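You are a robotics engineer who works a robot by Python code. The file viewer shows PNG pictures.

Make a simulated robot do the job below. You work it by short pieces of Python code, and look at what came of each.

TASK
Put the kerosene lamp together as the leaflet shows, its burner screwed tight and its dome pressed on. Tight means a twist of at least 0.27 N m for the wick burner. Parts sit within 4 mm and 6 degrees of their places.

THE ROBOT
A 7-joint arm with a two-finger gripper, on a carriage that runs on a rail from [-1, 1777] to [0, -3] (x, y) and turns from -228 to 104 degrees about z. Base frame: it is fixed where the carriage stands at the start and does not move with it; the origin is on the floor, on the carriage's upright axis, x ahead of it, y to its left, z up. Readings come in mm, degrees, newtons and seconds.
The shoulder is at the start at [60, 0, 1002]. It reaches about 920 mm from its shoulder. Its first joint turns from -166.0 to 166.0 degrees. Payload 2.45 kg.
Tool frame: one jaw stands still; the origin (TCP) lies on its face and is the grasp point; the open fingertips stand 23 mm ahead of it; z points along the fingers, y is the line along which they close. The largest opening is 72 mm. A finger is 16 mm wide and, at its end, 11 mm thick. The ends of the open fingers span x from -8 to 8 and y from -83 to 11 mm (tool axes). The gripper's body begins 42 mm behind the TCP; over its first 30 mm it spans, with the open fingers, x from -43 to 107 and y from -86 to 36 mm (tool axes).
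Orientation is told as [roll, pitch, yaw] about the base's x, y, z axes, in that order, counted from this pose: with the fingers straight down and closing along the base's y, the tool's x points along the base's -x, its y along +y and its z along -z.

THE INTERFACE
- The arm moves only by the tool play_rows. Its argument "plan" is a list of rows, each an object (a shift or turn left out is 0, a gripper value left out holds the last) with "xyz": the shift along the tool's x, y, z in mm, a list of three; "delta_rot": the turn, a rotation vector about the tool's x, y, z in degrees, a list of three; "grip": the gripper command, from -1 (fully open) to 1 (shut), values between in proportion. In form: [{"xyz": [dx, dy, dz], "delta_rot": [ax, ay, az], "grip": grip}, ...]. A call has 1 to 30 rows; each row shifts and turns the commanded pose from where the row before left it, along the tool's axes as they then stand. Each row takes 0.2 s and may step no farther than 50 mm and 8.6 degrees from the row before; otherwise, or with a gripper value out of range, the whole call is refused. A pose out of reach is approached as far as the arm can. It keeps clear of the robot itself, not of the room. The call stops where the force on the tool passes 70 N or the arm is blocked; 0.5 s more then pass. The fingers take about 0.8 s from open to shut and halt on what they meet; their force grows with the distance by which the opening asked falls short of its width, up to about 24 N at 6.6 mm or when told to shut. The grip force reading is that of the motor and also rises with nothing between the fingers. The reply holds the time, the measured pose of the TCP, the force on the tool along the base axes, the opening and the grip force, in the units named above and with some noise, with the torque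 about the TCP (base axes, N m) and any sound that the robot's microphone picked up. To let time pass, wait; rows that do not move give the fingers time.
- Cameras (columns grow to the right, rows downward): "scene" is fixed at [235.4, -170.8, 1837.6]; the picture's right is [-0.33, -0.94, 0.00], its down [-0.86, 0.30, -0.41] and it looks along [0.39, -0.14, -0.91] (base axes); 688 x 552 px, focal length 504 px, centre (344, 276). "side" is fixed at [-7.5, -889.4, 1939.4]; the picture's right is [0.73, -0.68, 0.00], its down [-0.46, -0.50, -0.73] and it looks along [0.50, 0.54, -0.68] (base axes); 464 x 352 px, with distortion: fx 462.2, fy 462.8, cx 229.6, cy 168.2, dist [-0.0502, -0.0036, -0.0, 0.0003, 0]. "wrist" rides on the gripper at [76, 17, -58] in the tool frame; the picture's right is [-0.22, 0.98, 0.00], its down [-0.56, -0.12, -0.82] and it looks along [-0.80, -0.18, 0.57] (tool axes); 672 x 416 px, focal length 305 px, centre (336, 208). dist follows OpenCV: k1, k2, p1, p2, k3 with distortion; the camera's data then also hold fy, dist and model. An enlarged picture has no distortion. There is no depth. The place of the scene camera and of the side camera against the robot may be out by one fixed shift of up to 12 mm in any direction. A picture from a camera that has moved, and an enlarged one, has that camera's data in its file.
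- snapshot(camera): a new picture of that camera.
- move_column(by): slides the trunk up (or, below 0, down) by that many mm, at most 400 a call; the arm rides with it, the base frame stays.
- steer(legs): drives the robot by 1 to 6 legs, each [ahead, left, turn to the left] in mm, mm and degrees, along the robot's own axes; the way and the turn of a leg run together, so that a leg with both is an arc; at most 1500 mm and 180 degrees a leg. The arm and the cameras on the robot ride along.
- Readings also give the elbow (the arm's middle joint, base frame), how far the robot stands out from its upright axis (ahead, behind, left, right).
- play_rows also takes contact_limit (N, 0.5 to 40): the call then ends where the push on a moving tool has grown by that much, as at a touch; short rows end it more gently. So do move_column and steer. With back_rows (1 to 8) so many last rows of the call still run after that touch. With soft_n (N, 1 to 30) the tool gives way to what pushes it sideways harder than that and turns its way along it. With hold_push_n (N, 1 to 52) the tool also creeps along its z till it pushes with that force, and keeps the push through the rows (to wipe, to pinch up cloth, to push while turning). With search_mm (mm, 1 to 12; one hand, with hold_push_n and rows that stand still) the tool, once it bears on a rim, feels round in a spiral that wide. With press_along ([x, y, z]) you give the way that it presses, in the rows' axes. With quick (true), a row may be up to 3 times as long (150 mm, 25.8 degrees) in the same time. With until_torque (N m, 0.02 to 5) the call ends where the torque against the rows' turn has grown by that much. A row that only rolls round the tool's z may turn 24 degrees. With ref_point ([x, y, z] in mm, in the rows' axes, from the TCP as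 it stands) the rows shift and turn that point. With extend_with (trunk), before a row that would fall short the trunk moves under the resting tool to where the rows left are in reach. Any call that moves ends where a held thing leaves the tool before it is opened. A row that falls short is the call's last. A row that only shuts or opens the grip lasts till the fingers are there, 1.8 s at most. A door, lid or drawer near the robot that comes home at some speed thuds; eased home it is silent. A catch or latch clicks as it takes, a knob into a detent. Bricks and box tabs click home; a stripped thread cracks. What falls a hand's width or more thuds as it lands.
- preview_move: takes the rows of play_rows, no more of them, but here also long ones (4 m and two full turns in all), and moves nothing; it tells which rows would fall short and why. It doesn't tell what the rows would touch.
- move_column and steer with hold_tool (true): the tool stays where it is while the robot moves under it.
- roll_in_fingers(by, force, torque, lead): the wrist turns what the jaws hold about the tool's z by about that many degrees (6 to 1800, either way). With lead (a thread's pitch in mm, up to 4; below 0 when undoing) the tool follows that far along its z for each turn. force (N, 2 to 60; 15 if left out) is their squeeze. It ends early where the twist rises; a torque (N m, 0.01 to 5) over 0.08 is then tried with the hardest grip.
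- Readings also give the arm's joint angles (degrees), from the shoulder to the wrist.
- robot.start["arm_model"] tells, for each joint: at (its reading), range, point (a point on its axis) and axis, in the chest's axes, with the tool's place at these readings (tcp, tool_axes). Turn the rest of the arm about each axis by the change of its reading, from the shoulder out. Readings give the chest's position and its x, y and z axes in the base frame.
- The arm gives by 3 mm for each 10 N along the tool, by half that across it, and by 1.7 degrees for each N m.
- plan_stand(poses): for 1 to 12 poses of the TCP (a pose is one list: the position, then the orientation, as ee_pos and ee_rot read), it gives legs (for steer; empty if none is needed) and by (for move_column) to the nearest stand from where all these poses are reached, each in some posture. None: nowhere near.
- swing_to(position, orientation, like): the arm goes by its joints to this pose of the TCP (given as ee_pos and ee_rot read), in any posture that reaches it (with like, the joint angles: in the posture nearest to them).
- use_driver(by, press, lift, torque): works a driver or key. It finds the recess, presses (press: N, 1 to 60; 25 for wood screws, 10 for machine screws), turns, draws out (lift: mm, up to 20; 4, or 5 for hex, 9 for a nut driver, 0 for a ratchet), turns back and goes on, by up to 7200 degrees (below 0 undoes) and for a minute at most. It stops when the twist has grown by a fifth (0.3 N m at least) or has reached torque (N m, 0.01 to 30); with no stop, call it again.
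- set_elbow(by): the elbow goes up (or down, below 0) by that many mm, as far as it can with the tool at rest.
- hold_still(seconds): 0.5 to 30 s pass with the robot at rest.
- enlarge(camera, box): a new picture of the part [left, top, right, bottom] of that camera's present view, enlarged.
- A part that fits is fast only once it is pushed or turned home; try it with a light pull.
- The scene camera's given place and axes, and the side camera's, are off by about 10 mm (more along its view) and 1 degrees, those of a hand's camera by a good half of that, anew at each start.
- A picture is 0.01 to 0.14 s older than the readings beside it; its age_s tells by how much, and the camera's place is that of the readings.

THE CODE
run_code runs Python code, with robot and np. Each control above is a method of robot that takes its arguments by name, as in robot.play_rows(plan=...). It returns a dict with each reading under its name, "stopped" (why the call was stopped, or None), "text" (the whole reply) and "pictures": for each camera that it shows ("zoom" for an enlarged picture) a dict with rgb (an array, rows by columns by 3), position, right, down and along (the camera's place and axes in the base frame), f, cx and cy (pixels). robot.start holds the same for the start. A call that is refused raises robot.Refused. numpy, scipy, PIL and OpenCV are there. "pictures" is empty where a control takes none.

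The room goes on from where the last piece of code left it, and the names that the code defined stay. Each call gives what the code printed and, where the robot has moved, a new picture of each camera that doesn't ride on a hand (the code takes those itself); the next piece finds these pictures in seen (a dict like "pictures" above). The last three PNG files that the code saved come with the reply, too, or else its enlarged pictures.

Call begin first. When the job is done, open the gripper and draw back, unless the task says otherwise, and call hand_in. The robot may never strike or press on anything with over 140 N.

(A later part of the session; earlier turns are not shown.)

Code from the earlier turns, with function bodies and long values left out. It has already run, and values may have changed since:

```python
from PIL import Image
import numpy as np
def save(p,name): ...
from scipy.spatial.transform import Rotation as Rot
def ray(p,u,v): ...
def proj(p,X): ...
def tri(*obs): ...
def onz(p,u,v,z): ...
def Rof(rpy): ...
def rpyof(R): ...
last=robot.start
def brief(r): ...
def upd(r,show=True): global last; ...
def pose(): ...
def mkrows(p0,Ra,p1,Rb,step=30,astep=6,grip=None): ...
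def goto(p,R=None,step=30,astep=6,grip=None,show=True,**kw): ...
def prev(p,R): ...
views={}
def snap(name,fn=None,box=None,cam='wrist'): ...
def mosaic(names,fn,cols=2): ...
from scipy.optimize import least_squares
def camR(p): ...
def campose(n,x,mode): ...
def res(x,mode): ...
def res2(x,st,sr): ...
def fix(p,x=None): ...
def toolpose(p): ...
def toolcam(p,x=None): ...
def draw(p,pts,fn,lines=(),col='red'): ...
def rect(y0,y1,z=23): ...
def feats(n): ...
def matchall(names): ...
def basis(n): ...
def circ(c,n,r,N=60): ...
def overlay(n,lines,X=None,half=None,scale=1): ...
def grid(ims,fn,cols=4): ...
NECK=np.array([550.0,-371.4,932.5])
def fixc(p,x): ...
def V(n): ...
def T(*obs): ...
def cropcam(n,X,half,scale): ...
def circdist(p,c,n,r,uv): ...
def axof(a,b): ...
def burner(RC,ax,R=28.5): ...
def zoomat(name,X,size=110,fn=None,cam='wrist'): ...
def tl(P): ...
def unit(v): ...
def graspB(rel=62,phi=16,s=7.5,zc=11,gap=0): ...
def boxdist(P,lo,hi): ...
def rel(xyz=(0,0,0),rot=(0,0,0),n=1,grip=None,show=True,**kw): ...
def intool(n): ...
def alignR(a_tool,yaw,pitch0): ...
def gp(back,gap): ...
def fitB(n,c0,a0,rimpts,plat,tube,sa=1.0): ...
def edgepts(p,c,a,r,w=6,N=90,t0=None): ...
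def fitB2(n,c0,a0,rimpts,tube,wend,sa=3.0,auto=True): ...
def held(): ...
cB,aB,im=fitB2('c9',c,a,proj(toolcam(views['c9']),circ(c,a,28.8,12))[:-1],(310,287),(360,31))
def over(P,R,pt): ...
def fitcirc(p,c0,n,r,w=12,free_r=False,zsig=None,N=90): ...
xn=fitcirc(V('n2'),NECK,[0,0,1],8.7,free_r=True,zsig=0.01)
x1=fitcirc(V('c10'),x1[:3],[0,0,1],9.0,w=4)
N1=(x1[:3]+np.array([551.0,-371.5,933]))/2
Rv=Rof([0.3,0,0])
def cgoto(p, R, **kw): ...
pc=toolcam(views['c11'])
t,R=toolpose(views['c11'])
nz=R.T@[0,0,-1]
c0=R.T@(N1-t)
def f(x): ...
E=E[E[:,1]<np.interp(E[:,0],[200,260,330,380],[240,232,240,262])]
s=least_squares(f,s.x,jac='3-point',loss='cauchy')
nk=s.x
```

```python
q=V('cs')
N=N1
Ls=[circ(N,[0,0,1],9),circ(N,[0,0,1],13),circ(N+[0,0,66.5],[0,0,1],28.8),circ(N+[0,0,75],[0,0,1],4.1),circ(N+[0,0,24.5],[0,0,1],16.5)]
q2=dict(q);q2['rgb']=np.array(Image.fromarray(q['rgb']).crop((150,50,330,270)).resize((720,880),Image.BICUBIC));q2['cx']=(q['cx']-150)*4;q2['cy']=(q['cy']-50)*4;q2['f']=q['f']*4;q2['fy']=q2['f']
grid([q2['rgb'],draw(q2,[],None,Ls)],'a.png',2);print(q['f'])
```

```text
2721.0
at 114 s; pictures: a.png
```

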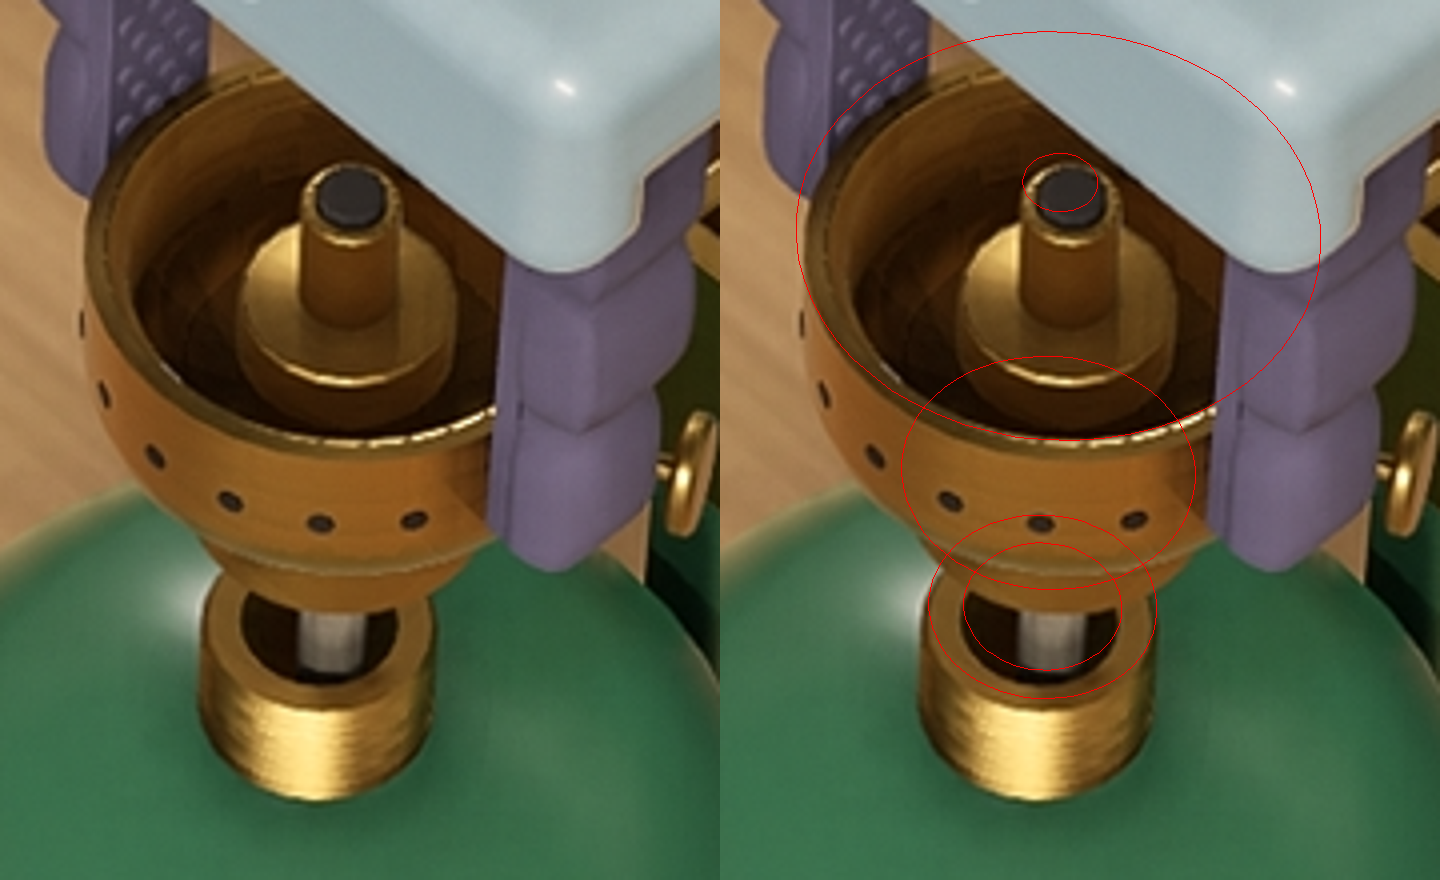

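```python
rel([1.2,0.6,0])
rel([0,0,20],n=4,contact_limit=3)
upd(robot.hold_still(seconds=0.5),False)
zoomat('cs',NECK+[0,0,20],78,cam='side')
snap('c12',box=[180,0,380,124])
z0=last['ee_pos'][2]
r=rel([0,0,12],n=12,contact_limit=3);r=upd(robot.hold_still(seconds=0.5));print(r['mean force'])
zoomat('cs2',NECK+[0,0,20],78,cam='side');snap('c13',box=[180,0,380,124])
mosaic(['cs','cs2'],'a.png');mosaic(['c12','c13'],'b.png')
```

```text
t 114.0 pos [551.5, -345.1, 1010.3] rot [0.4, 0.2, -0.2] F [-0.4, 0.4, 0.2] M [0.03, 0.0, 0.01] w 57.1 gf 23.1 stop None
t 115.3 pos [548.8, -343.7, 990.4] rot [0.5, 0.2, -0.2] F [0.0, 0.4, -0.6] M [0.02, 0.02, -0.03] w 57.1 gf 23.8 stop None
t 118.0 pos [552.5, -343.5, 985.3] rot [0.4, 0.1, -0.2] F [-0.7, 0.1, -1.0] M [0.0, 0.0, -0.02] w 57.1 gf 23.9 stop stopped in row 8: the force on the tool changed by as much as was asked; the commanded pose now lies on the row's line, as far along as the tool got
t 118.5 pos [552.6, -343.5, 985.3] rot [0.4, 0.2, -0.2] F [-0.2, 0.5, -0.4] M [0.01, -0.03, -0.01] w 57.1 gf 24.1 stop None
[-0.09, 0.02, -0.86]
at 118 s; pictures: scene, side, a.png, b.png
```

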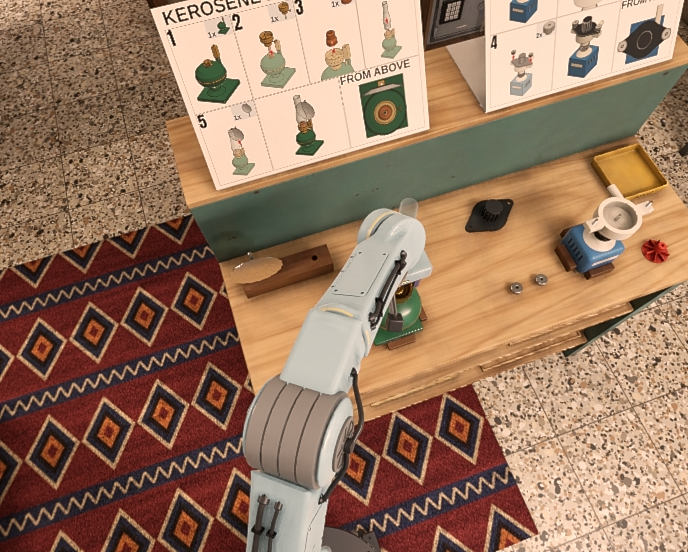

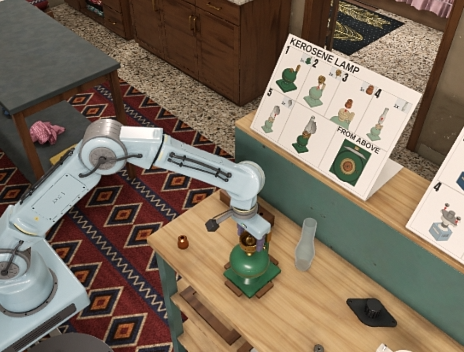

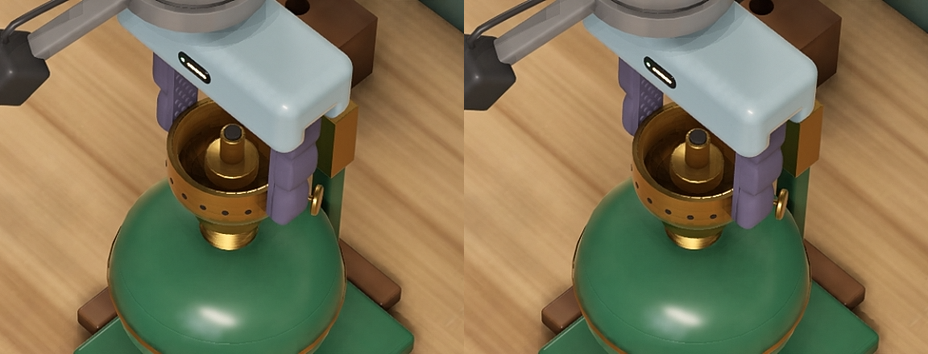

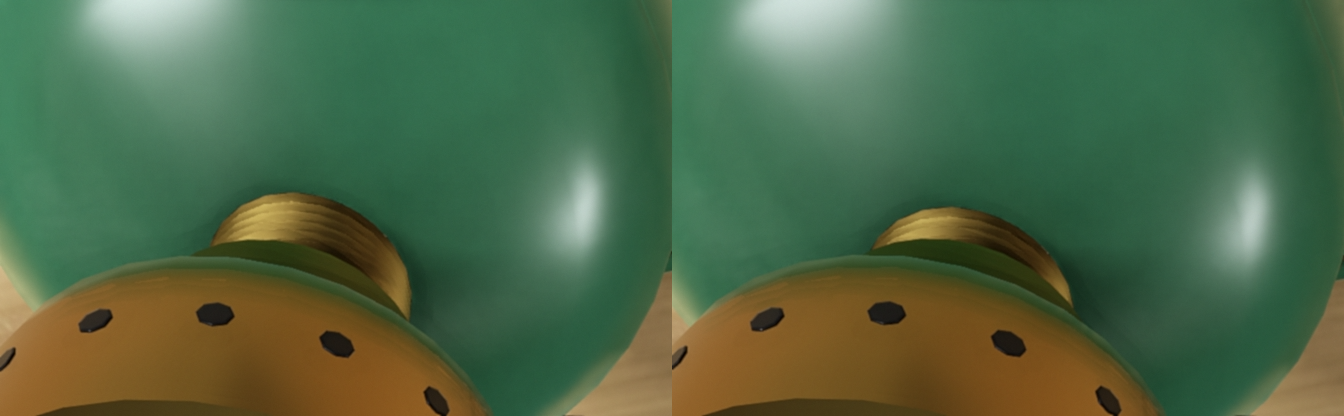

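```python
def fitarc(n,E,c0,r,zs,nz=nz,fixxy=False,vmax=None):
    pc=toolcam(views[n]);c0=np.array(c0,float)
    for it in range(3):
        def f(x): return np.r_[circdist(pc,x,nz,r,E)/0.1,(x[2]-c0[2])/zs,(x[:2]-c0[:2])/(0.05 if fixxy else 20)]
        s=least_squares(f,c0,jac='3-point',loss='soft_l1')
        if it==0: u0,u1,v1=E[:,0].min(),E[:,0].max(),E[:,1].max();pf=np.polyfit(E[:,0],E[:,1],3)
        E=edgepts(pc,s.x,nz,r,4,N=180);E=E[(E[:,0]>=u0)&(E[:,0]<=u1)&(np.abs(E[:,1]-np.polyval(pf,E[:,0]))<8)]
    print(n,s.x,len(E),np.median(np.abs(s.fun))*0.1,np.sqrt(np.diag(np.linalg.inv(s.jac.T@s.jac))));return s.x
b11=fitarc('c11',np.array([(233,138),(250,112),(280,97),(310,95),(345,105),(385,135),(410,175)]),nk+nz*14,13,5,fixxy=True)
b12=fitarc('c12',np.array([(216,232),(230,210),(260,196),(295,193),(330,201),(370,222),(400,258)]),b11-[0,0,20],13,0.7)
b13=fitarc('c13',np.array([(203,245),(215,225),(245,210),(280,208),(320,215),(360,238),(392,272)]),b11-[0,0,25.5],13,0.7)
grid([draw(toolcam(views[n]),[],None,[circ(b,nz,13)]) for n,b in(('c11',b11),('c12',b12),('c13',b13))],'a.png',2)
for n in('c10','c11','c12','c13'): print(toolpose(views[n])[0],views[n]['tcp'][0])
```

```text
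c11 [  0.65 -29.11  92.17] 54 0.042698677396290616 [0.1  0.06 0.23]
c12 [  0.46 -27.67  67.19] 62 0.031156136676180723 [0.31 0.23 0.67]
c13 [  1.74 -28.18  61.96] 60 0.03415485834271441 [0.33 0.25 0.7 ]
[ 550.12 -341.73 1036.57] [ 550.4 -342.6 1036.1]
[ 552.66 -342.06 1011.23] [ 550.7 -344.2 1011.2]
[ 550.38 -341.75  988.87] [ 548.9 -343.7  990.7]
[ 549.64 -342.61  984.52] [ 552.6 -343.5  985.3]
at 118 s; pictures: a.png
```

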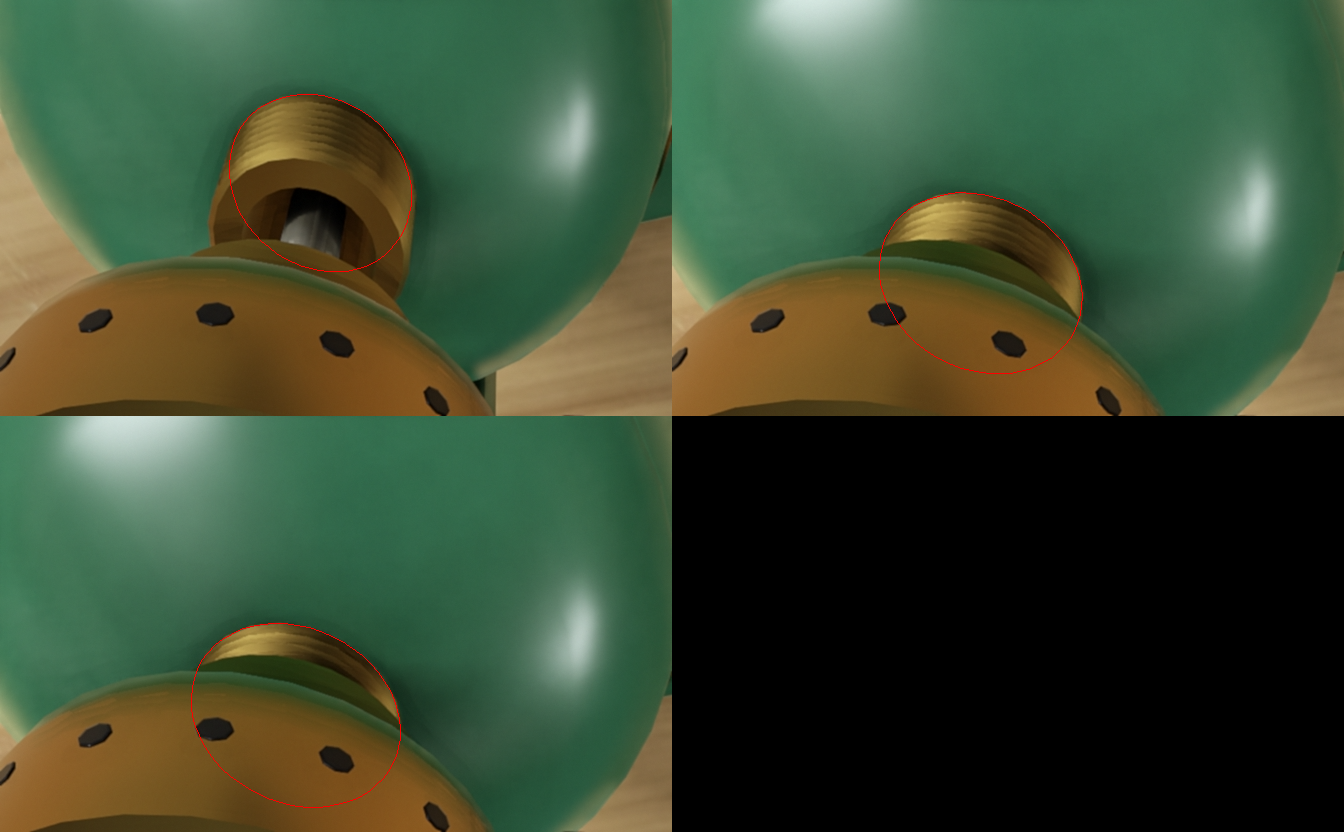

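```python
for r_ in(13.3,13.6,13.9):
    b11=fitarc('c11',np.array([(233,138),(250,112),(280,97),(310,95),(345,105),(385,135),(410,175)]),nk+nz*15.5,r_,0.05)
    b12=fitarc('c12',np.array([(216,232),(230,210),(260,196),(295,193),(330,201),(370,222),(400,258)]),b11-[0,0,20.5],r_,0.05)
    b13=fitarc('c13',np.array([(203,245),(215,225),(245,210),(280,208),(320,215),(360,238),(392,272)]),b11-[0,0,25.7],r_,0.05)
print(cB+aB*56)
```

```text
c11 [  0.51 -29.11  91.76] 52 0.03818435082668578 [0.03 0.03 0.05]
c12 [ -1.74 -29.17  71.25] 63 0.03431496578867068 [0.03 0.03 0.05]
c13 [ -0.54 -29.76  66.05] 61 0.040387552010406794 [0.03 0.03 0.05]
c11 [  0.17 -29.2   91.77] 51 0.0389740986018141 [0.03 0.03 0.05]
c12 [ -2.09 -29.31  71.28] 61 0.03452701827144979 [0.03 0.03 0.05]
c13 [ -0.87 -29.9   66.08] 60 0.03382917723729587 [0.03 0.03 0.05]
c11 [ -0.16 -29.27  91.78] 50 0.052915540637138936 [0.03 0.04 0.05]
c12 [ -2.42 -29.43  71.29] 60 0.05425871507076755 [0.03 0.04 0.05]
c13 [ -1.2  -30.05  66.09] 58 0.05173893268935841 [0.03 0.04 0.05]
[  0.42 -29.08  65.83]
at 118 s; pictures: none, as the robot has not moved
```

```python
r=upd(robot.play_rows(plan=[{'xyz':[0,0,0]}]*3,hold_push_n=6,search_mm=2.5));print(r['text'])
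zoomat('cs2',NECK+[0,0,20],78,cam='side');snap('c14',box=[180,0,380,124]);snap('c14b',box=[60,40,460,288])
save(views['cs2'],'a.png');mosaic(['c14','c14b'],'b.png')
```

```text
t 135.7 pos [539.0, -341.1, 978.7] rot [-3.3, -0.2, 1.1] F [0.5, -2.3, 7.6] M [-0.05, -0.01, -0.05] w 55.8 gf 23.8 stop None
clock: 135.7
ee_pos: [539.0, -341.1, 978.7]
ee_rot: [-3.3, -0.2, 1.1]
ft_force: [0.5, -2.3, 7.6]
mean force: [0.75, -0.3, 5.01]
moment: [-0.05, -0.01, -0.05]
grip_width: 55.8
gripper_force: 23.8
joint angles: [25.8, 39.7, -14.6, 82.4, -10.0, 66.7, -60.5]
elbow: [317.4, -133.5, 1292.7]
joints allow a turn about the tool's z of: [330.0, -140.0]
the tool went since the first touch: [-11.5, 3.2, -4.8]
trunk travel left (down, up): [-487.0, 103.0]
robot x, y, heading: [0.3, 1.6, 0.0]
stands out: [602.0, 228.0, 1987.0, 417.0]
chest position: [0.1, -1.2, 1004.6]
chest axes: [[1.0, 0.0, 0.0004], [0.0, 1.0, -0.0001], [-0.0004, 0.0001, 1.0]]
at 136 s; pictures: scene, side, a.png, b.png
```

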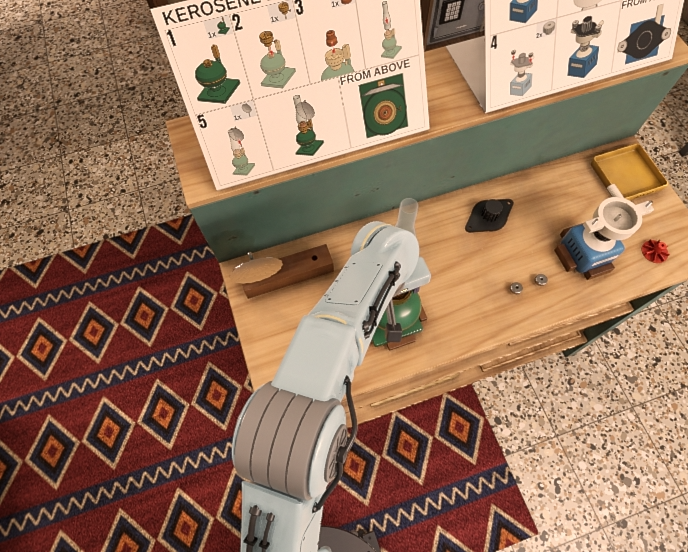

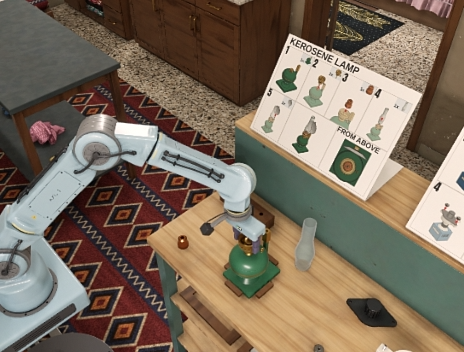

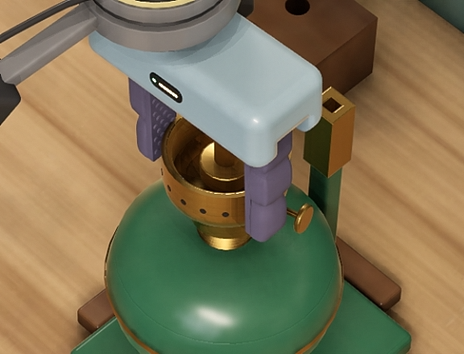

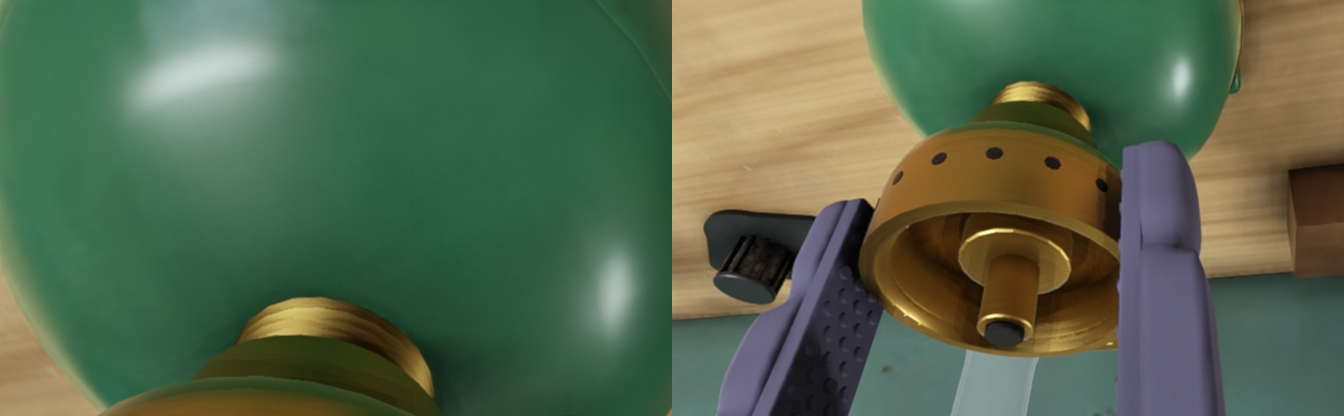

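```python
c,a,im=fitB2('c14b',[-10,-28.5,5],[0,0,1],[(187,252),(205,222),(250,204),(310,201),(380,215),(430,240),(200,290),(250,328),(320,351),(380,356),(430,350)],(332,331),None)
t,R=toolpose(views['c14b']);t2,R2=pose()
print(t+R@c,R@a*57.3,t2+R2@c,R2@a*57.3,'collar',t+R@(c+42*a))
q=V('cs2')
def side4(n,Ls):
    q=V(n);q2=dict(q);q2['rgb']=np.array(Image.fromarray(q['rgb']).crop((140,70,330,270)).resize((760,800),Image.BICUBIC));q2['cx']=(q['cx']-140)*4;q2['cy']=(q['cy']-70)*4;q2['f']=q['f']*4;q2['fy']=q2['f']
    return np.hstack([q2['rgb'],draw(q2,[],None,Ls)])
Ns=N1+np.array([-0.35,0.3,-2.6])
def bl(h): return [circ(Ns+[0,0,-15.5],[0,0,1],13.5),circ(Ns+[0,0,h],[0,0,1],28.8),circ(Ns+[0,0,h+8.45],[0,0,1],4.1),circ(Ns+[0,0,h-42],[0,0,1],16.5),circ(Ns+[0,0,h-19],[0,0,1],28.8)]
Image.fromarray(im).save('a.png');Image.fromarray(side4('cs2',bl(40))).save('b.png')
```

```text
[ -9.07 -27.43   4.92] [ 1.02  0.44 57.29] 0.2992472137611686 [-0.39 -0.52  0.84  1.45 -0.34 -0.15]
[ 548.69 -367.08  974.79] [ -0.7   -2.82 -57.23] [ 548.61 -368.59  975.4 ] [ -0.76  -2.87 -57.22] collar [ 548.18 -369.15  932.85]
at 136 s; pictures: a.png, b.png
```

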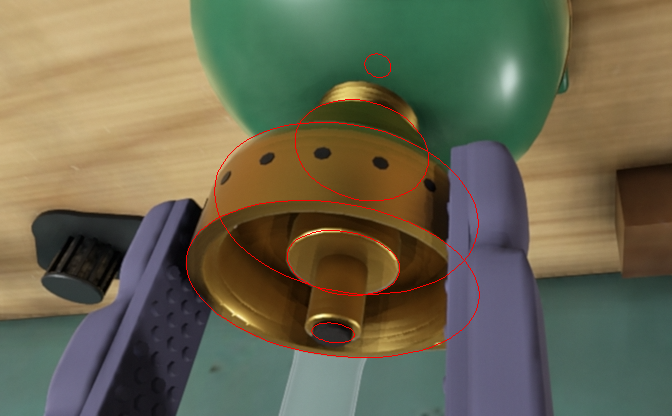

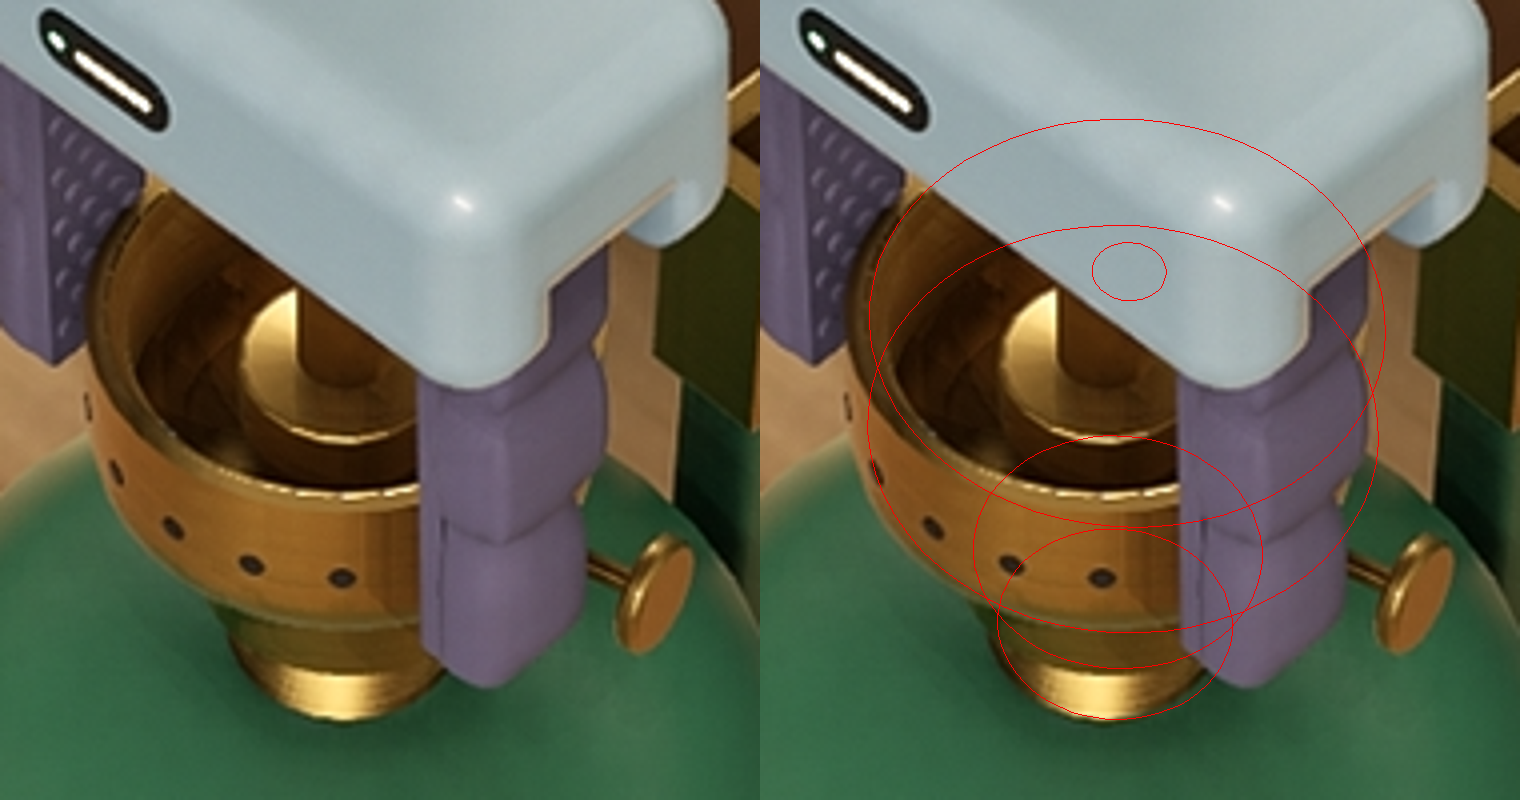

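```python
t,R=pose()
rv=Rot.from_matrix(R.T@Rof([0,0,1.1])).as_rotvec(degrees=True);print(rv)
r=rel([0,0,-1.5],rv,n=4,ref_point=[float(v) for v in c+42*a])
r=upd(robot.hold_still(seconds=0.5));print(r['mean force'])
rel(grip=-0.75)
rel([0,2.5,0],grip=-0.85)
r=upd(robot.hold_still(seconds=1));print(r['mean force'])
zoomat('cs2',NECK+[0,0,20],78,cam='side');snap('c15',box=[60,40,460,288])
save(views['c15'],'a.png');Image.fromarray(side4('cs2',bl(42))).save('b.png')
```

```text
[-3.3   0.2  -0.01]
t 136.7 pos [539.1, -343.9, 978.1] rot [-0.7, -0.2, 1.0] F [-0.4, -2.7, -0.3] M [-0.24, -0.11, 0.01] w 55.8 gf 23.8 stop None
t 137.2 pos [539.1, -344.0, 978.1] rot [-0.6, -0.2, 1.0] F [0.6, -3.1, 0.2] M [-0.26, -0.05, 0.05] w 55.8 gf 24.0 stop None
[0.31, -2.54, 0.01]
t 137.7 pos [537.7, -342.1, 977.7] rot [0.1, 0.2, 0.8] F [-0.7, 0.0, 0.2] M [0.06, -0.03, 0.01] w 62.5 gf 0.0 stop None
t 138.4 pos [537.5, -340.0, 978.9] rot [0.1, 0.2, 0.8] F [0.6, -0.2, -0.5] M [0.01, 0.01, 0.01] w 66.3 gf 0.1 stop None
t 139.4 pos [537.5, -340.0, 978.9] rot [0.1, 0.2, 0.8] F [0.7, 0.3, 0.7] M [0.04, 0.02, 0.02] w 66.3 gf 0.1 stop None
[0.15, -0.01, -0.09]
at 139 s; pictures: scene, side, a.png, b.png
```

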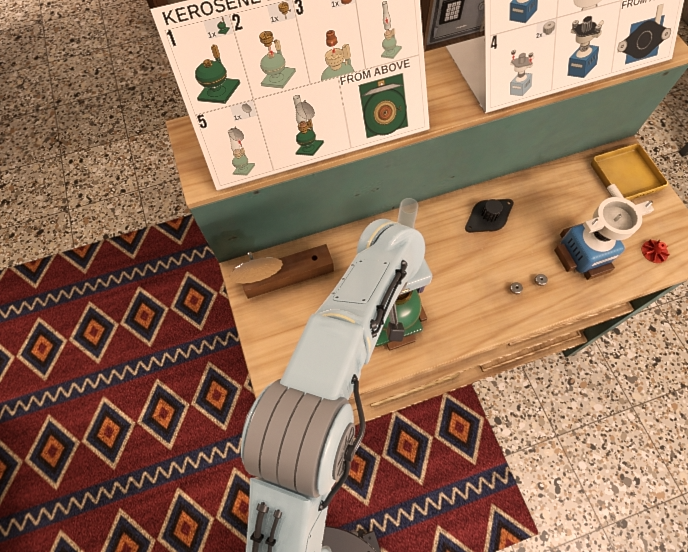

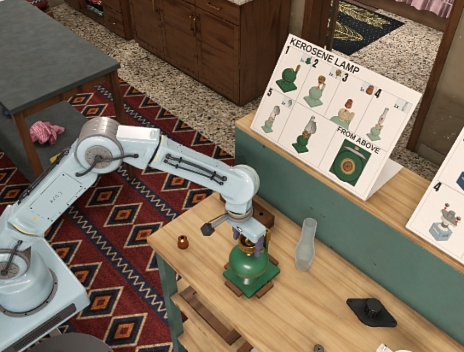

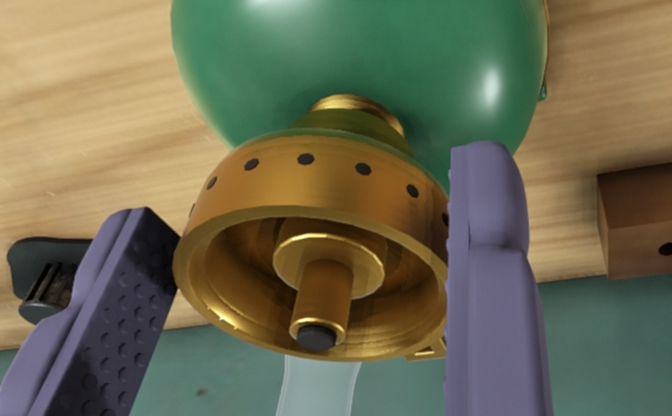

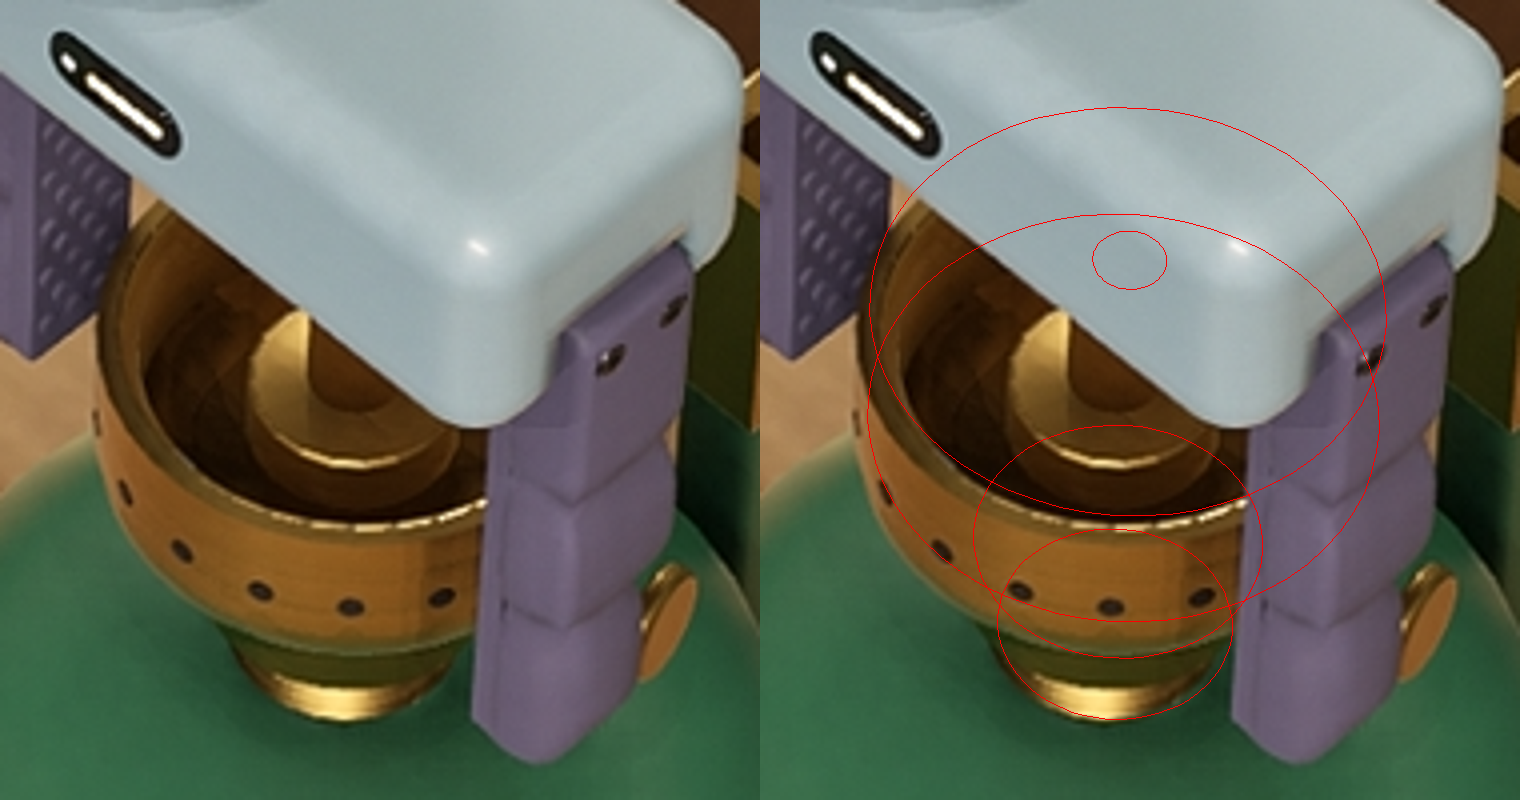

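```python
c,a,im=fitB2('c15',[-10,-31,5],[0,0,1],[(173,262),(190,230),(235,208),(300,205),(370,222),(425,255),(190,305),(240,338),(310,357),(380,360),(430,348)],(316,336),None)
t,R=toolpose(views['c15']);t2,R2=pose()
print(t+R@c,R@a*57.3,t2+R2@c,R2@a*57.3,'collar',t+R@(c+42*a))
rel([0,0,c[2]-10.0],grip=-1)
rel([c[0],c[1]+28.8+4,0],n=2,contact_limit=3)
upd(robot.hold_still(seconds=0.5),False)
snap('c16',box=[60,40,460,288])
grid([im,views['c16']['rgb']],'a.png',2)
```

```text
[ -9.95 -31.39   5.07] [ 0.01  0.15 57.3 ] 0.21226342419099062 [-0.03  0.14  0.66  0.34 -0.   -0.05]
[ 547.67 -370.96  972.57] [ -0.25   0.26 -57.3 ] [ 547.87 -371.24  973.75] [ -0.21   0.24 -57.3 ] collar [ 547.49 -370.77  930.58]
t 140.2 pos [539.9, -340.7, 983.7] rot [0.1, 0.2, 0.8] F [0.2, 1.5, -0.3] M [0.01, -0.01, 0.0] w 71.5 gf 0.1 stop None
t 141.0 pos [549.4, -338.0, 984.7] rot [0.1, 0.2, 0.8] F [-0.4, -0.8, 0.0] M [0.03, -0.01, 0.01] w 71.5 gf 0.0 stop None
at 142 s; pictures: scene, side, a.png
```

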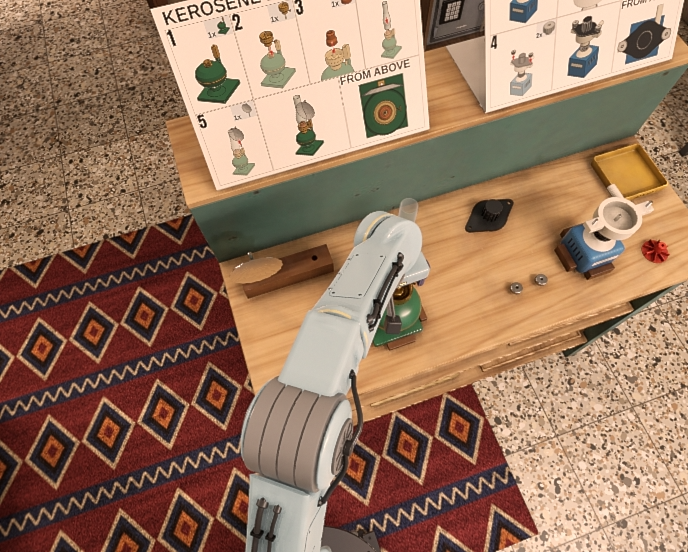

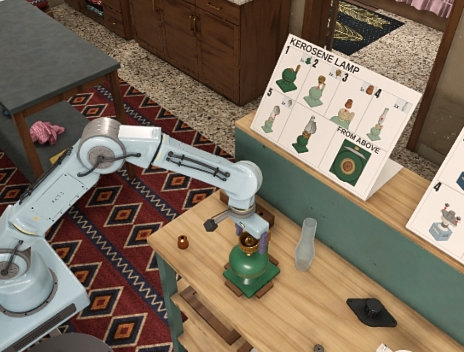

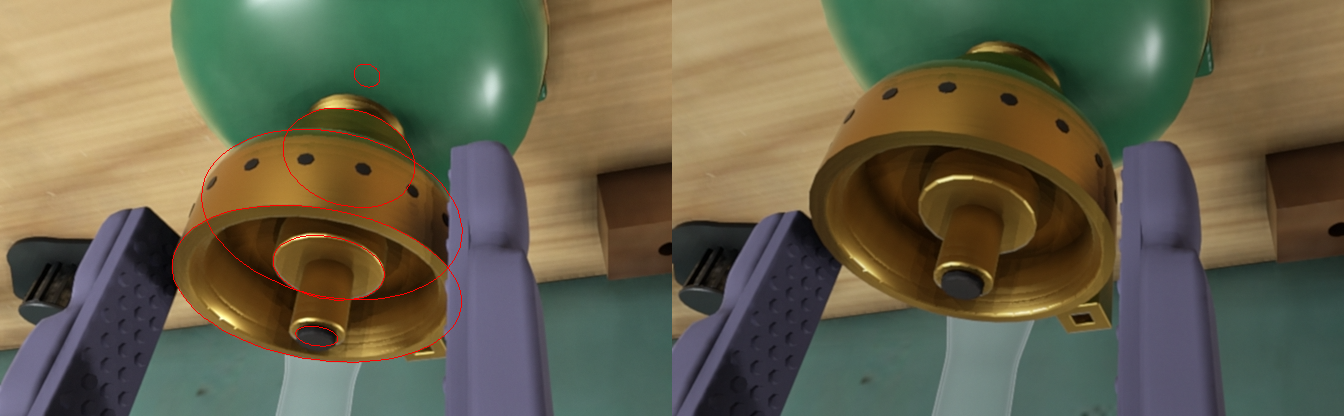

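```python
def autoB(n,c0,tube=None):
    pc=toolcam(views[n]);c=np.array(c0,float);a=np.array([0,0,1.])
    for w in(10,6,4,3):
        E=edgepts(pc,c,a,28.8,w);E2=edgepts(pc,c+7.84*a,a,11.8,min(w,5),40)
        def un(x): return x[:3],unit([np.radians(x[3]),np.radians(x[4]),1])
        def f(x):
            c,a=un(x);return np.r_[circdist(pc,c,a,28.8,E)/0.15,circdist(pc,c+7.84*a,a,11.8,E2)/0.3,x[3:]/(0.1 if w>5 else 1.0)]
        s=least_squares(f,np.r_[c,np.degrees(a[:2])],jac='3-point',loss='cauchy');c,a=un(s.x)
    t,R=toolpose(views[n]);t2,R2=views[n]['tcp']
    print('tool',c,a[:2]*57.3,'res',np.median(np.abs(s.fun)).round(2),'world',t+R@c,t2+R2@c,(R@a)[:2]*57.3)
    return c,a,draw(pc,[],None,[circ(c,a,28.8),circ(c+7.84*a,a,11.8),circ(c-8.45*a,a,4.1),circ(c+19*a,a,28.8),circ(c+42*a,a,16.5)])
c,a,im=autoB('c16',[1,-32,10.5])
rel([c[0],c[1]+28.8+0.3,c[2]-10],contact_limit=3)
rel(grip=-0.7);r=rel(grip=1);r=upd(robot.hold_still(seconds=0.5));print(r['mean force'])
snap('c17',box=[60,40,460,288]);c,a,im2=autoB('c17',[0,-28.6,10])
grid([im,im2],'a.png',2)
```

```text
tool [  0.73 -32.33  10.86] [-0.03 -0.06] res 0.33 world [ 549.99 -369.58  972.19] [ 548.98 -370.12  973.98] [-0.17  0.03]
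t 142.1 pos [549.1, -342.3, 983.3] rot [0.1, 0.2, 0.8] F [0.5, 0.5, 0.5] M [0.03, 0.0, 0.02] w 71.5 gf 0.1 stop None
t 143.1 pos [549.1, -342.2, 983.4] rot [0.1, 0.2, 0.8] F [0.5, 0.7, 0.0] M [0.03, -0.01, 0.01] w 61.3 gf 0.0 stop None
t 144.1 pos [548.6, -342.8, 984.2] rot [0.2, 0.0, 0.9] F [-0.3, -3.0, 1.6] M [0.01, 0.0, 0.02] w 55.6 gf 23.8 stop None
t 144.6 pos [548.6, -342.8, 984.2] rot [0.2, 0.0, 0.9] F [-0.2, -3.3, 2.3] M [0.02, 0.01, 0.0] w 55.6 gf 23.2 stop None
[-0.32, -2.66, 2.0]
tool [  0.55 -27.58   9.93] [0.34 0.  ] res 0.44 world [ 548.6  -368.97  972.64] [ 548.49 -370.35  974.18] [-0.3   0.26]
at 145 s; pictures: scene, side, a.png
```

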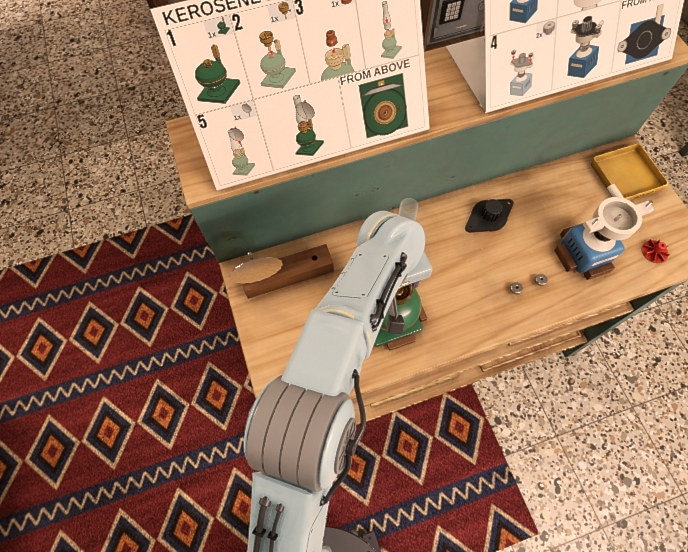

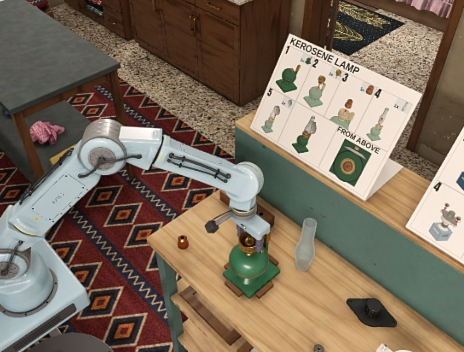

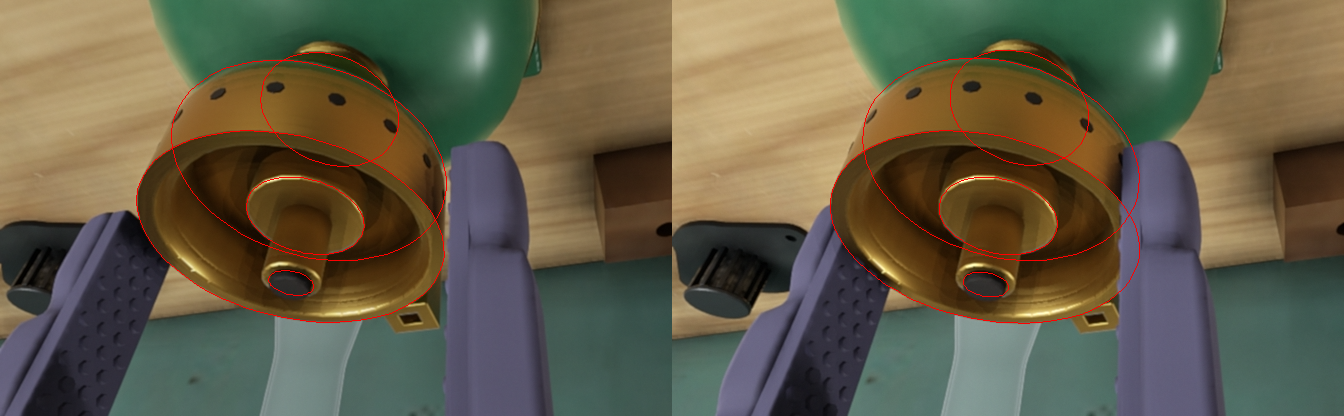

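```python
rel([0.3,-0.5,0])
r=upd(robot.roll_in_fingers(by=180,force=15,torque=0.15,lead=3));print(r['text'])
upd(robot.hold_still(seconds=0.5),False)
snap('c18',box=[60,40,460,288]);c,a,im2=autoB('c18',[0,-32,10])
Image.fromarray(im2).save('a.png')
zoomat('cs2',NECK+[0,0,20],78,'b.png',cam='side')
```

```text
t 144.9 pos [548.6, -342.8, 984.2] rot [0.2, 0.0, 0.9] F [-0.6, -1.9, 2.1] M [0.02, -0.01, -0.05] w 55.6 gf 23.3 stop None
t 154.3 pos [551.0, -342.8, 983.1] rot [0.2, -0.3, -5.4] F [0.1, 1.5, 0.3] M [0.03, 0.0, -0.04] w 70.4 gf 0.1 stop the twist at the wrist rose to the torque asked for
clock: 154.3
ee_pos: [551.0, -342.8, 983.1]
ee_rot: [0.2, -0.3, -5.4]
ft_force: [0.1, 1.5, 0.3]
mean force: [0.38, 0.37, -0.11]
moment: [0.03, 0.0, -0.04]
grip_width: 70.4
gripper_force: 0.1
joint angles: [26.8, 41.7, -14.3, 77.3, -9.2, 73.3, -57.9]
elbow: [322.4, -144.4, 1281.6]
trunk travel left (down, up): [-487.0, 103.0]
robot x, y, heading: [0.3, 1.6, 0.0]
stands out: [613.0, 228.0, 1987.0, 429.0]
chest position: [0.5, -1.2, 1004.5]
chest axes: [[1.0, 0.0, 0.0], [0.0, 1.0, -0.0001], [0.0, 0.0001, 1.0]]
fingers rolled: 2.0
strokes: 2
stopped: the twist at the wrist rose to the torque asked for
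tool [  1.43 -31.11   8.87] [ 3.13 -0.19] res 1.09 world [ 545.71 -373.19  973.73] [ 546.69 -373.61  974.11] [-2.8   0.44]
at 155 s; pictures: scene, side, a.png, b.png
```

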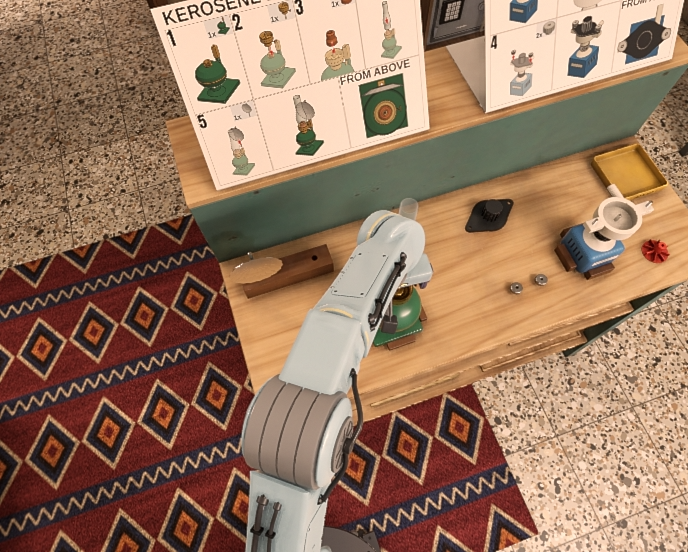

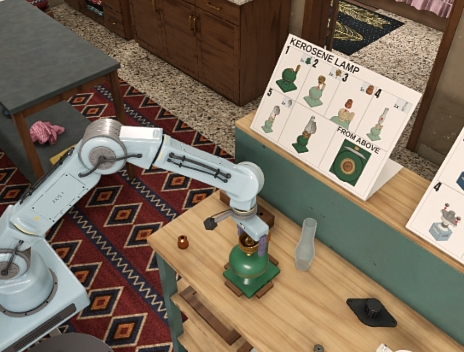

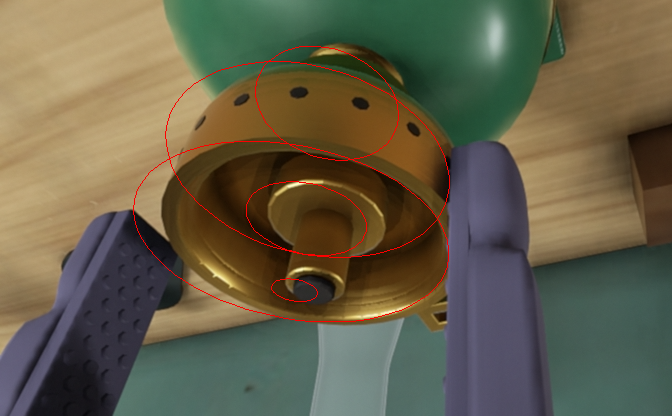

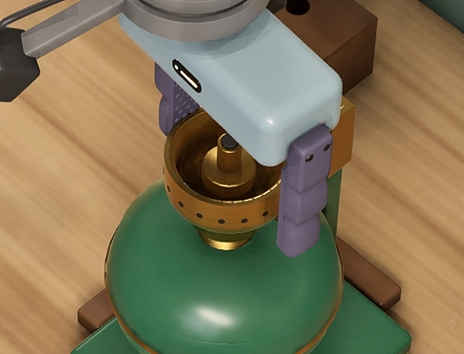

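```python
c,a,im2=autoB('c18',[0,-28,9.5])
Image.fromarray(im2).save('a.png')
def axtq(r,cc):
    R=Rof(r['ee_rot']);Fv=np.array(r.get('mean force',r['ft_force']));Mv=np.array(r['moment'])
    return (Mv-np.cross(R@cc/1000,Fv))@R[:,2]
def rd(cc,n=3):
    rs=[robot.hold_still(seconds=0.5) for i in range(n)];upd(rs[-1],False)
    Fm=np.mean([r['mean force'] for r in rs],0);Mm=np.mean([r['moment'] for r in rs],0);R=pose()[1]
    print('pos',last['ee_pos'],'rot',last['ee_rot'],'w',last['grip_width'],'Ftool',R.T@Fm,'Mtool',R.T@Mm,'Maxis',round(float((Mm-np.cross(R@cc/1000,Fm))@R[:,2]),3))
    return R.T@Fm,R.T@Mm
cc=np.array([0,-27.8,10.])
rd(cc)
```

```text
tool [ -0.59 -27.95  10.  ] [ 0.52 -0.17] res 0.41 world [ 548.02 -370.22  972.63] [ 549.01 -370.65  973.01] [-0.2   0.22]
pos [551.0, -342.8, 983.1] rot [0.2, -0.3, -5.4] w 70.4 Ftool [0.17 1.08 0.28] Mtool [-0.01 -0.01  0.02] Maxis 0.012
at 156 s; pictures: scene, side, a.png
```

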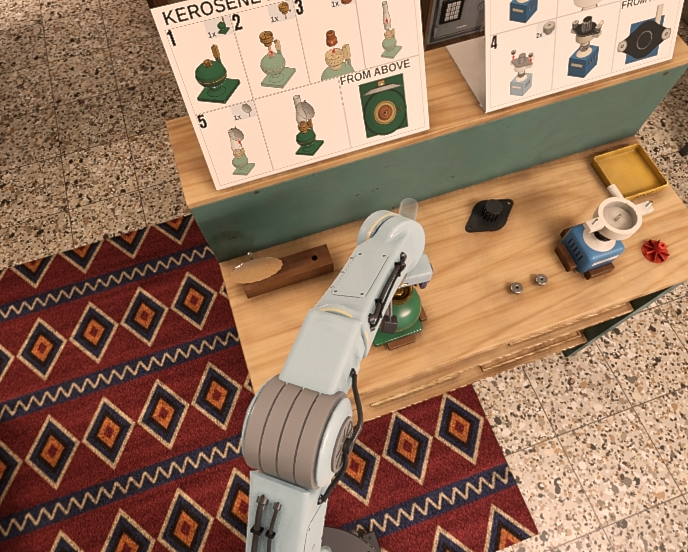

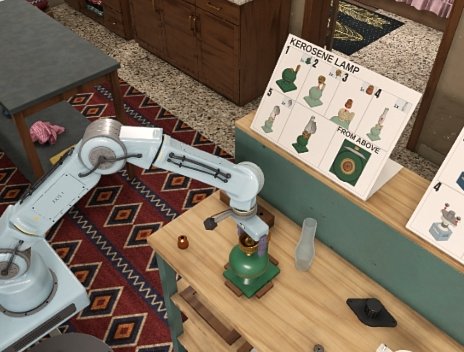

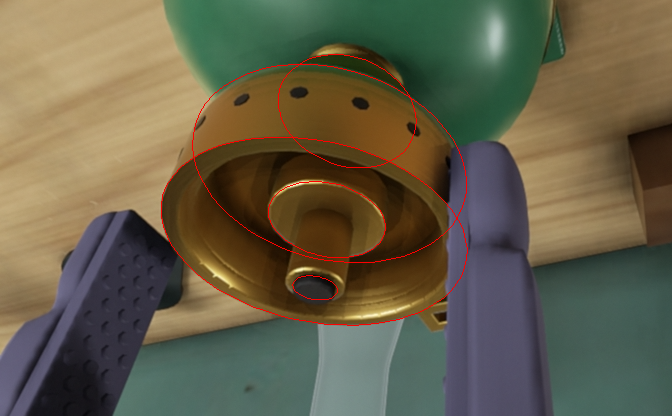

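```python
rel([-0.5,0,0],grip=-0.7);rel(grip=1);rd(cc)
for i in range(4):
    r=rel([0,0,0],[0,0,-8],n=2,ref_point=list(map(float,cc)),until_torque=0.2,show=False);print(r['stopped'],r.get('sound'))
    rd(cc,2)
    if r['stopped']: break
snap('c19',box=[60,40,460,288]);c,a,im2=autoB('c19',[0,-28,10])
Image.fromarray(im2).save('a.png')
zoomat('cs2',NECK+[0,0,20],78,'b.png',cam='side')
```

```text
t 156.9 pos [551.0, -342.8, 983.1] rot [0.2, -0.3, -5.4] F [0.9, 1.2, 0.2] M [-0.01, -0.01, -0.01] w 61.9 gf 0.1 stop None
t 157.9 pos [551.0, -343.1, 983.1] rot [0.2, -0.3, -5.4] F [-1.5, -0.5, 0.5] M [-0.04, -0.01, -0.02] w 55.7 gf 23.7 stop None
pos [551.0, -343.1, 983.1] rot [0.2, -0.3, -5.4] w 55.7 Ftool [ 0.03 -0.36 -0.13] Mtool [-0.01  0.01 -0.01] Maxis -0.014
None None
pos [546.9, -343.9, 982.6] rot [0.3, -0.3, 2.3] w 55.7 Ftool [0.3  0.05 0.13] Mtool [ 0.01 -0.01  0.03] Maxis 0.021
stopped in row 2: the torque grew by the amount asked; the commanded pose is now the measured one None
pos [547.2, -344.2, 982.9] rot [0.3, -0.3, 3.8] w 55.7 Ftool [-0.41 -1.39  0.  ] Mtool [ 0.04  0.01 -0.03] Maxis -0.019
tool [ -1.57 -27.83   9.93] [ 0.47 -0.06] res 0.43 world [ 549.3  -369.97  974.33] [ 550.66 -371.81  972.84] [-0.11  0.1 ]
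at 163 s; pictures: scene, side, a.png, b.png
```

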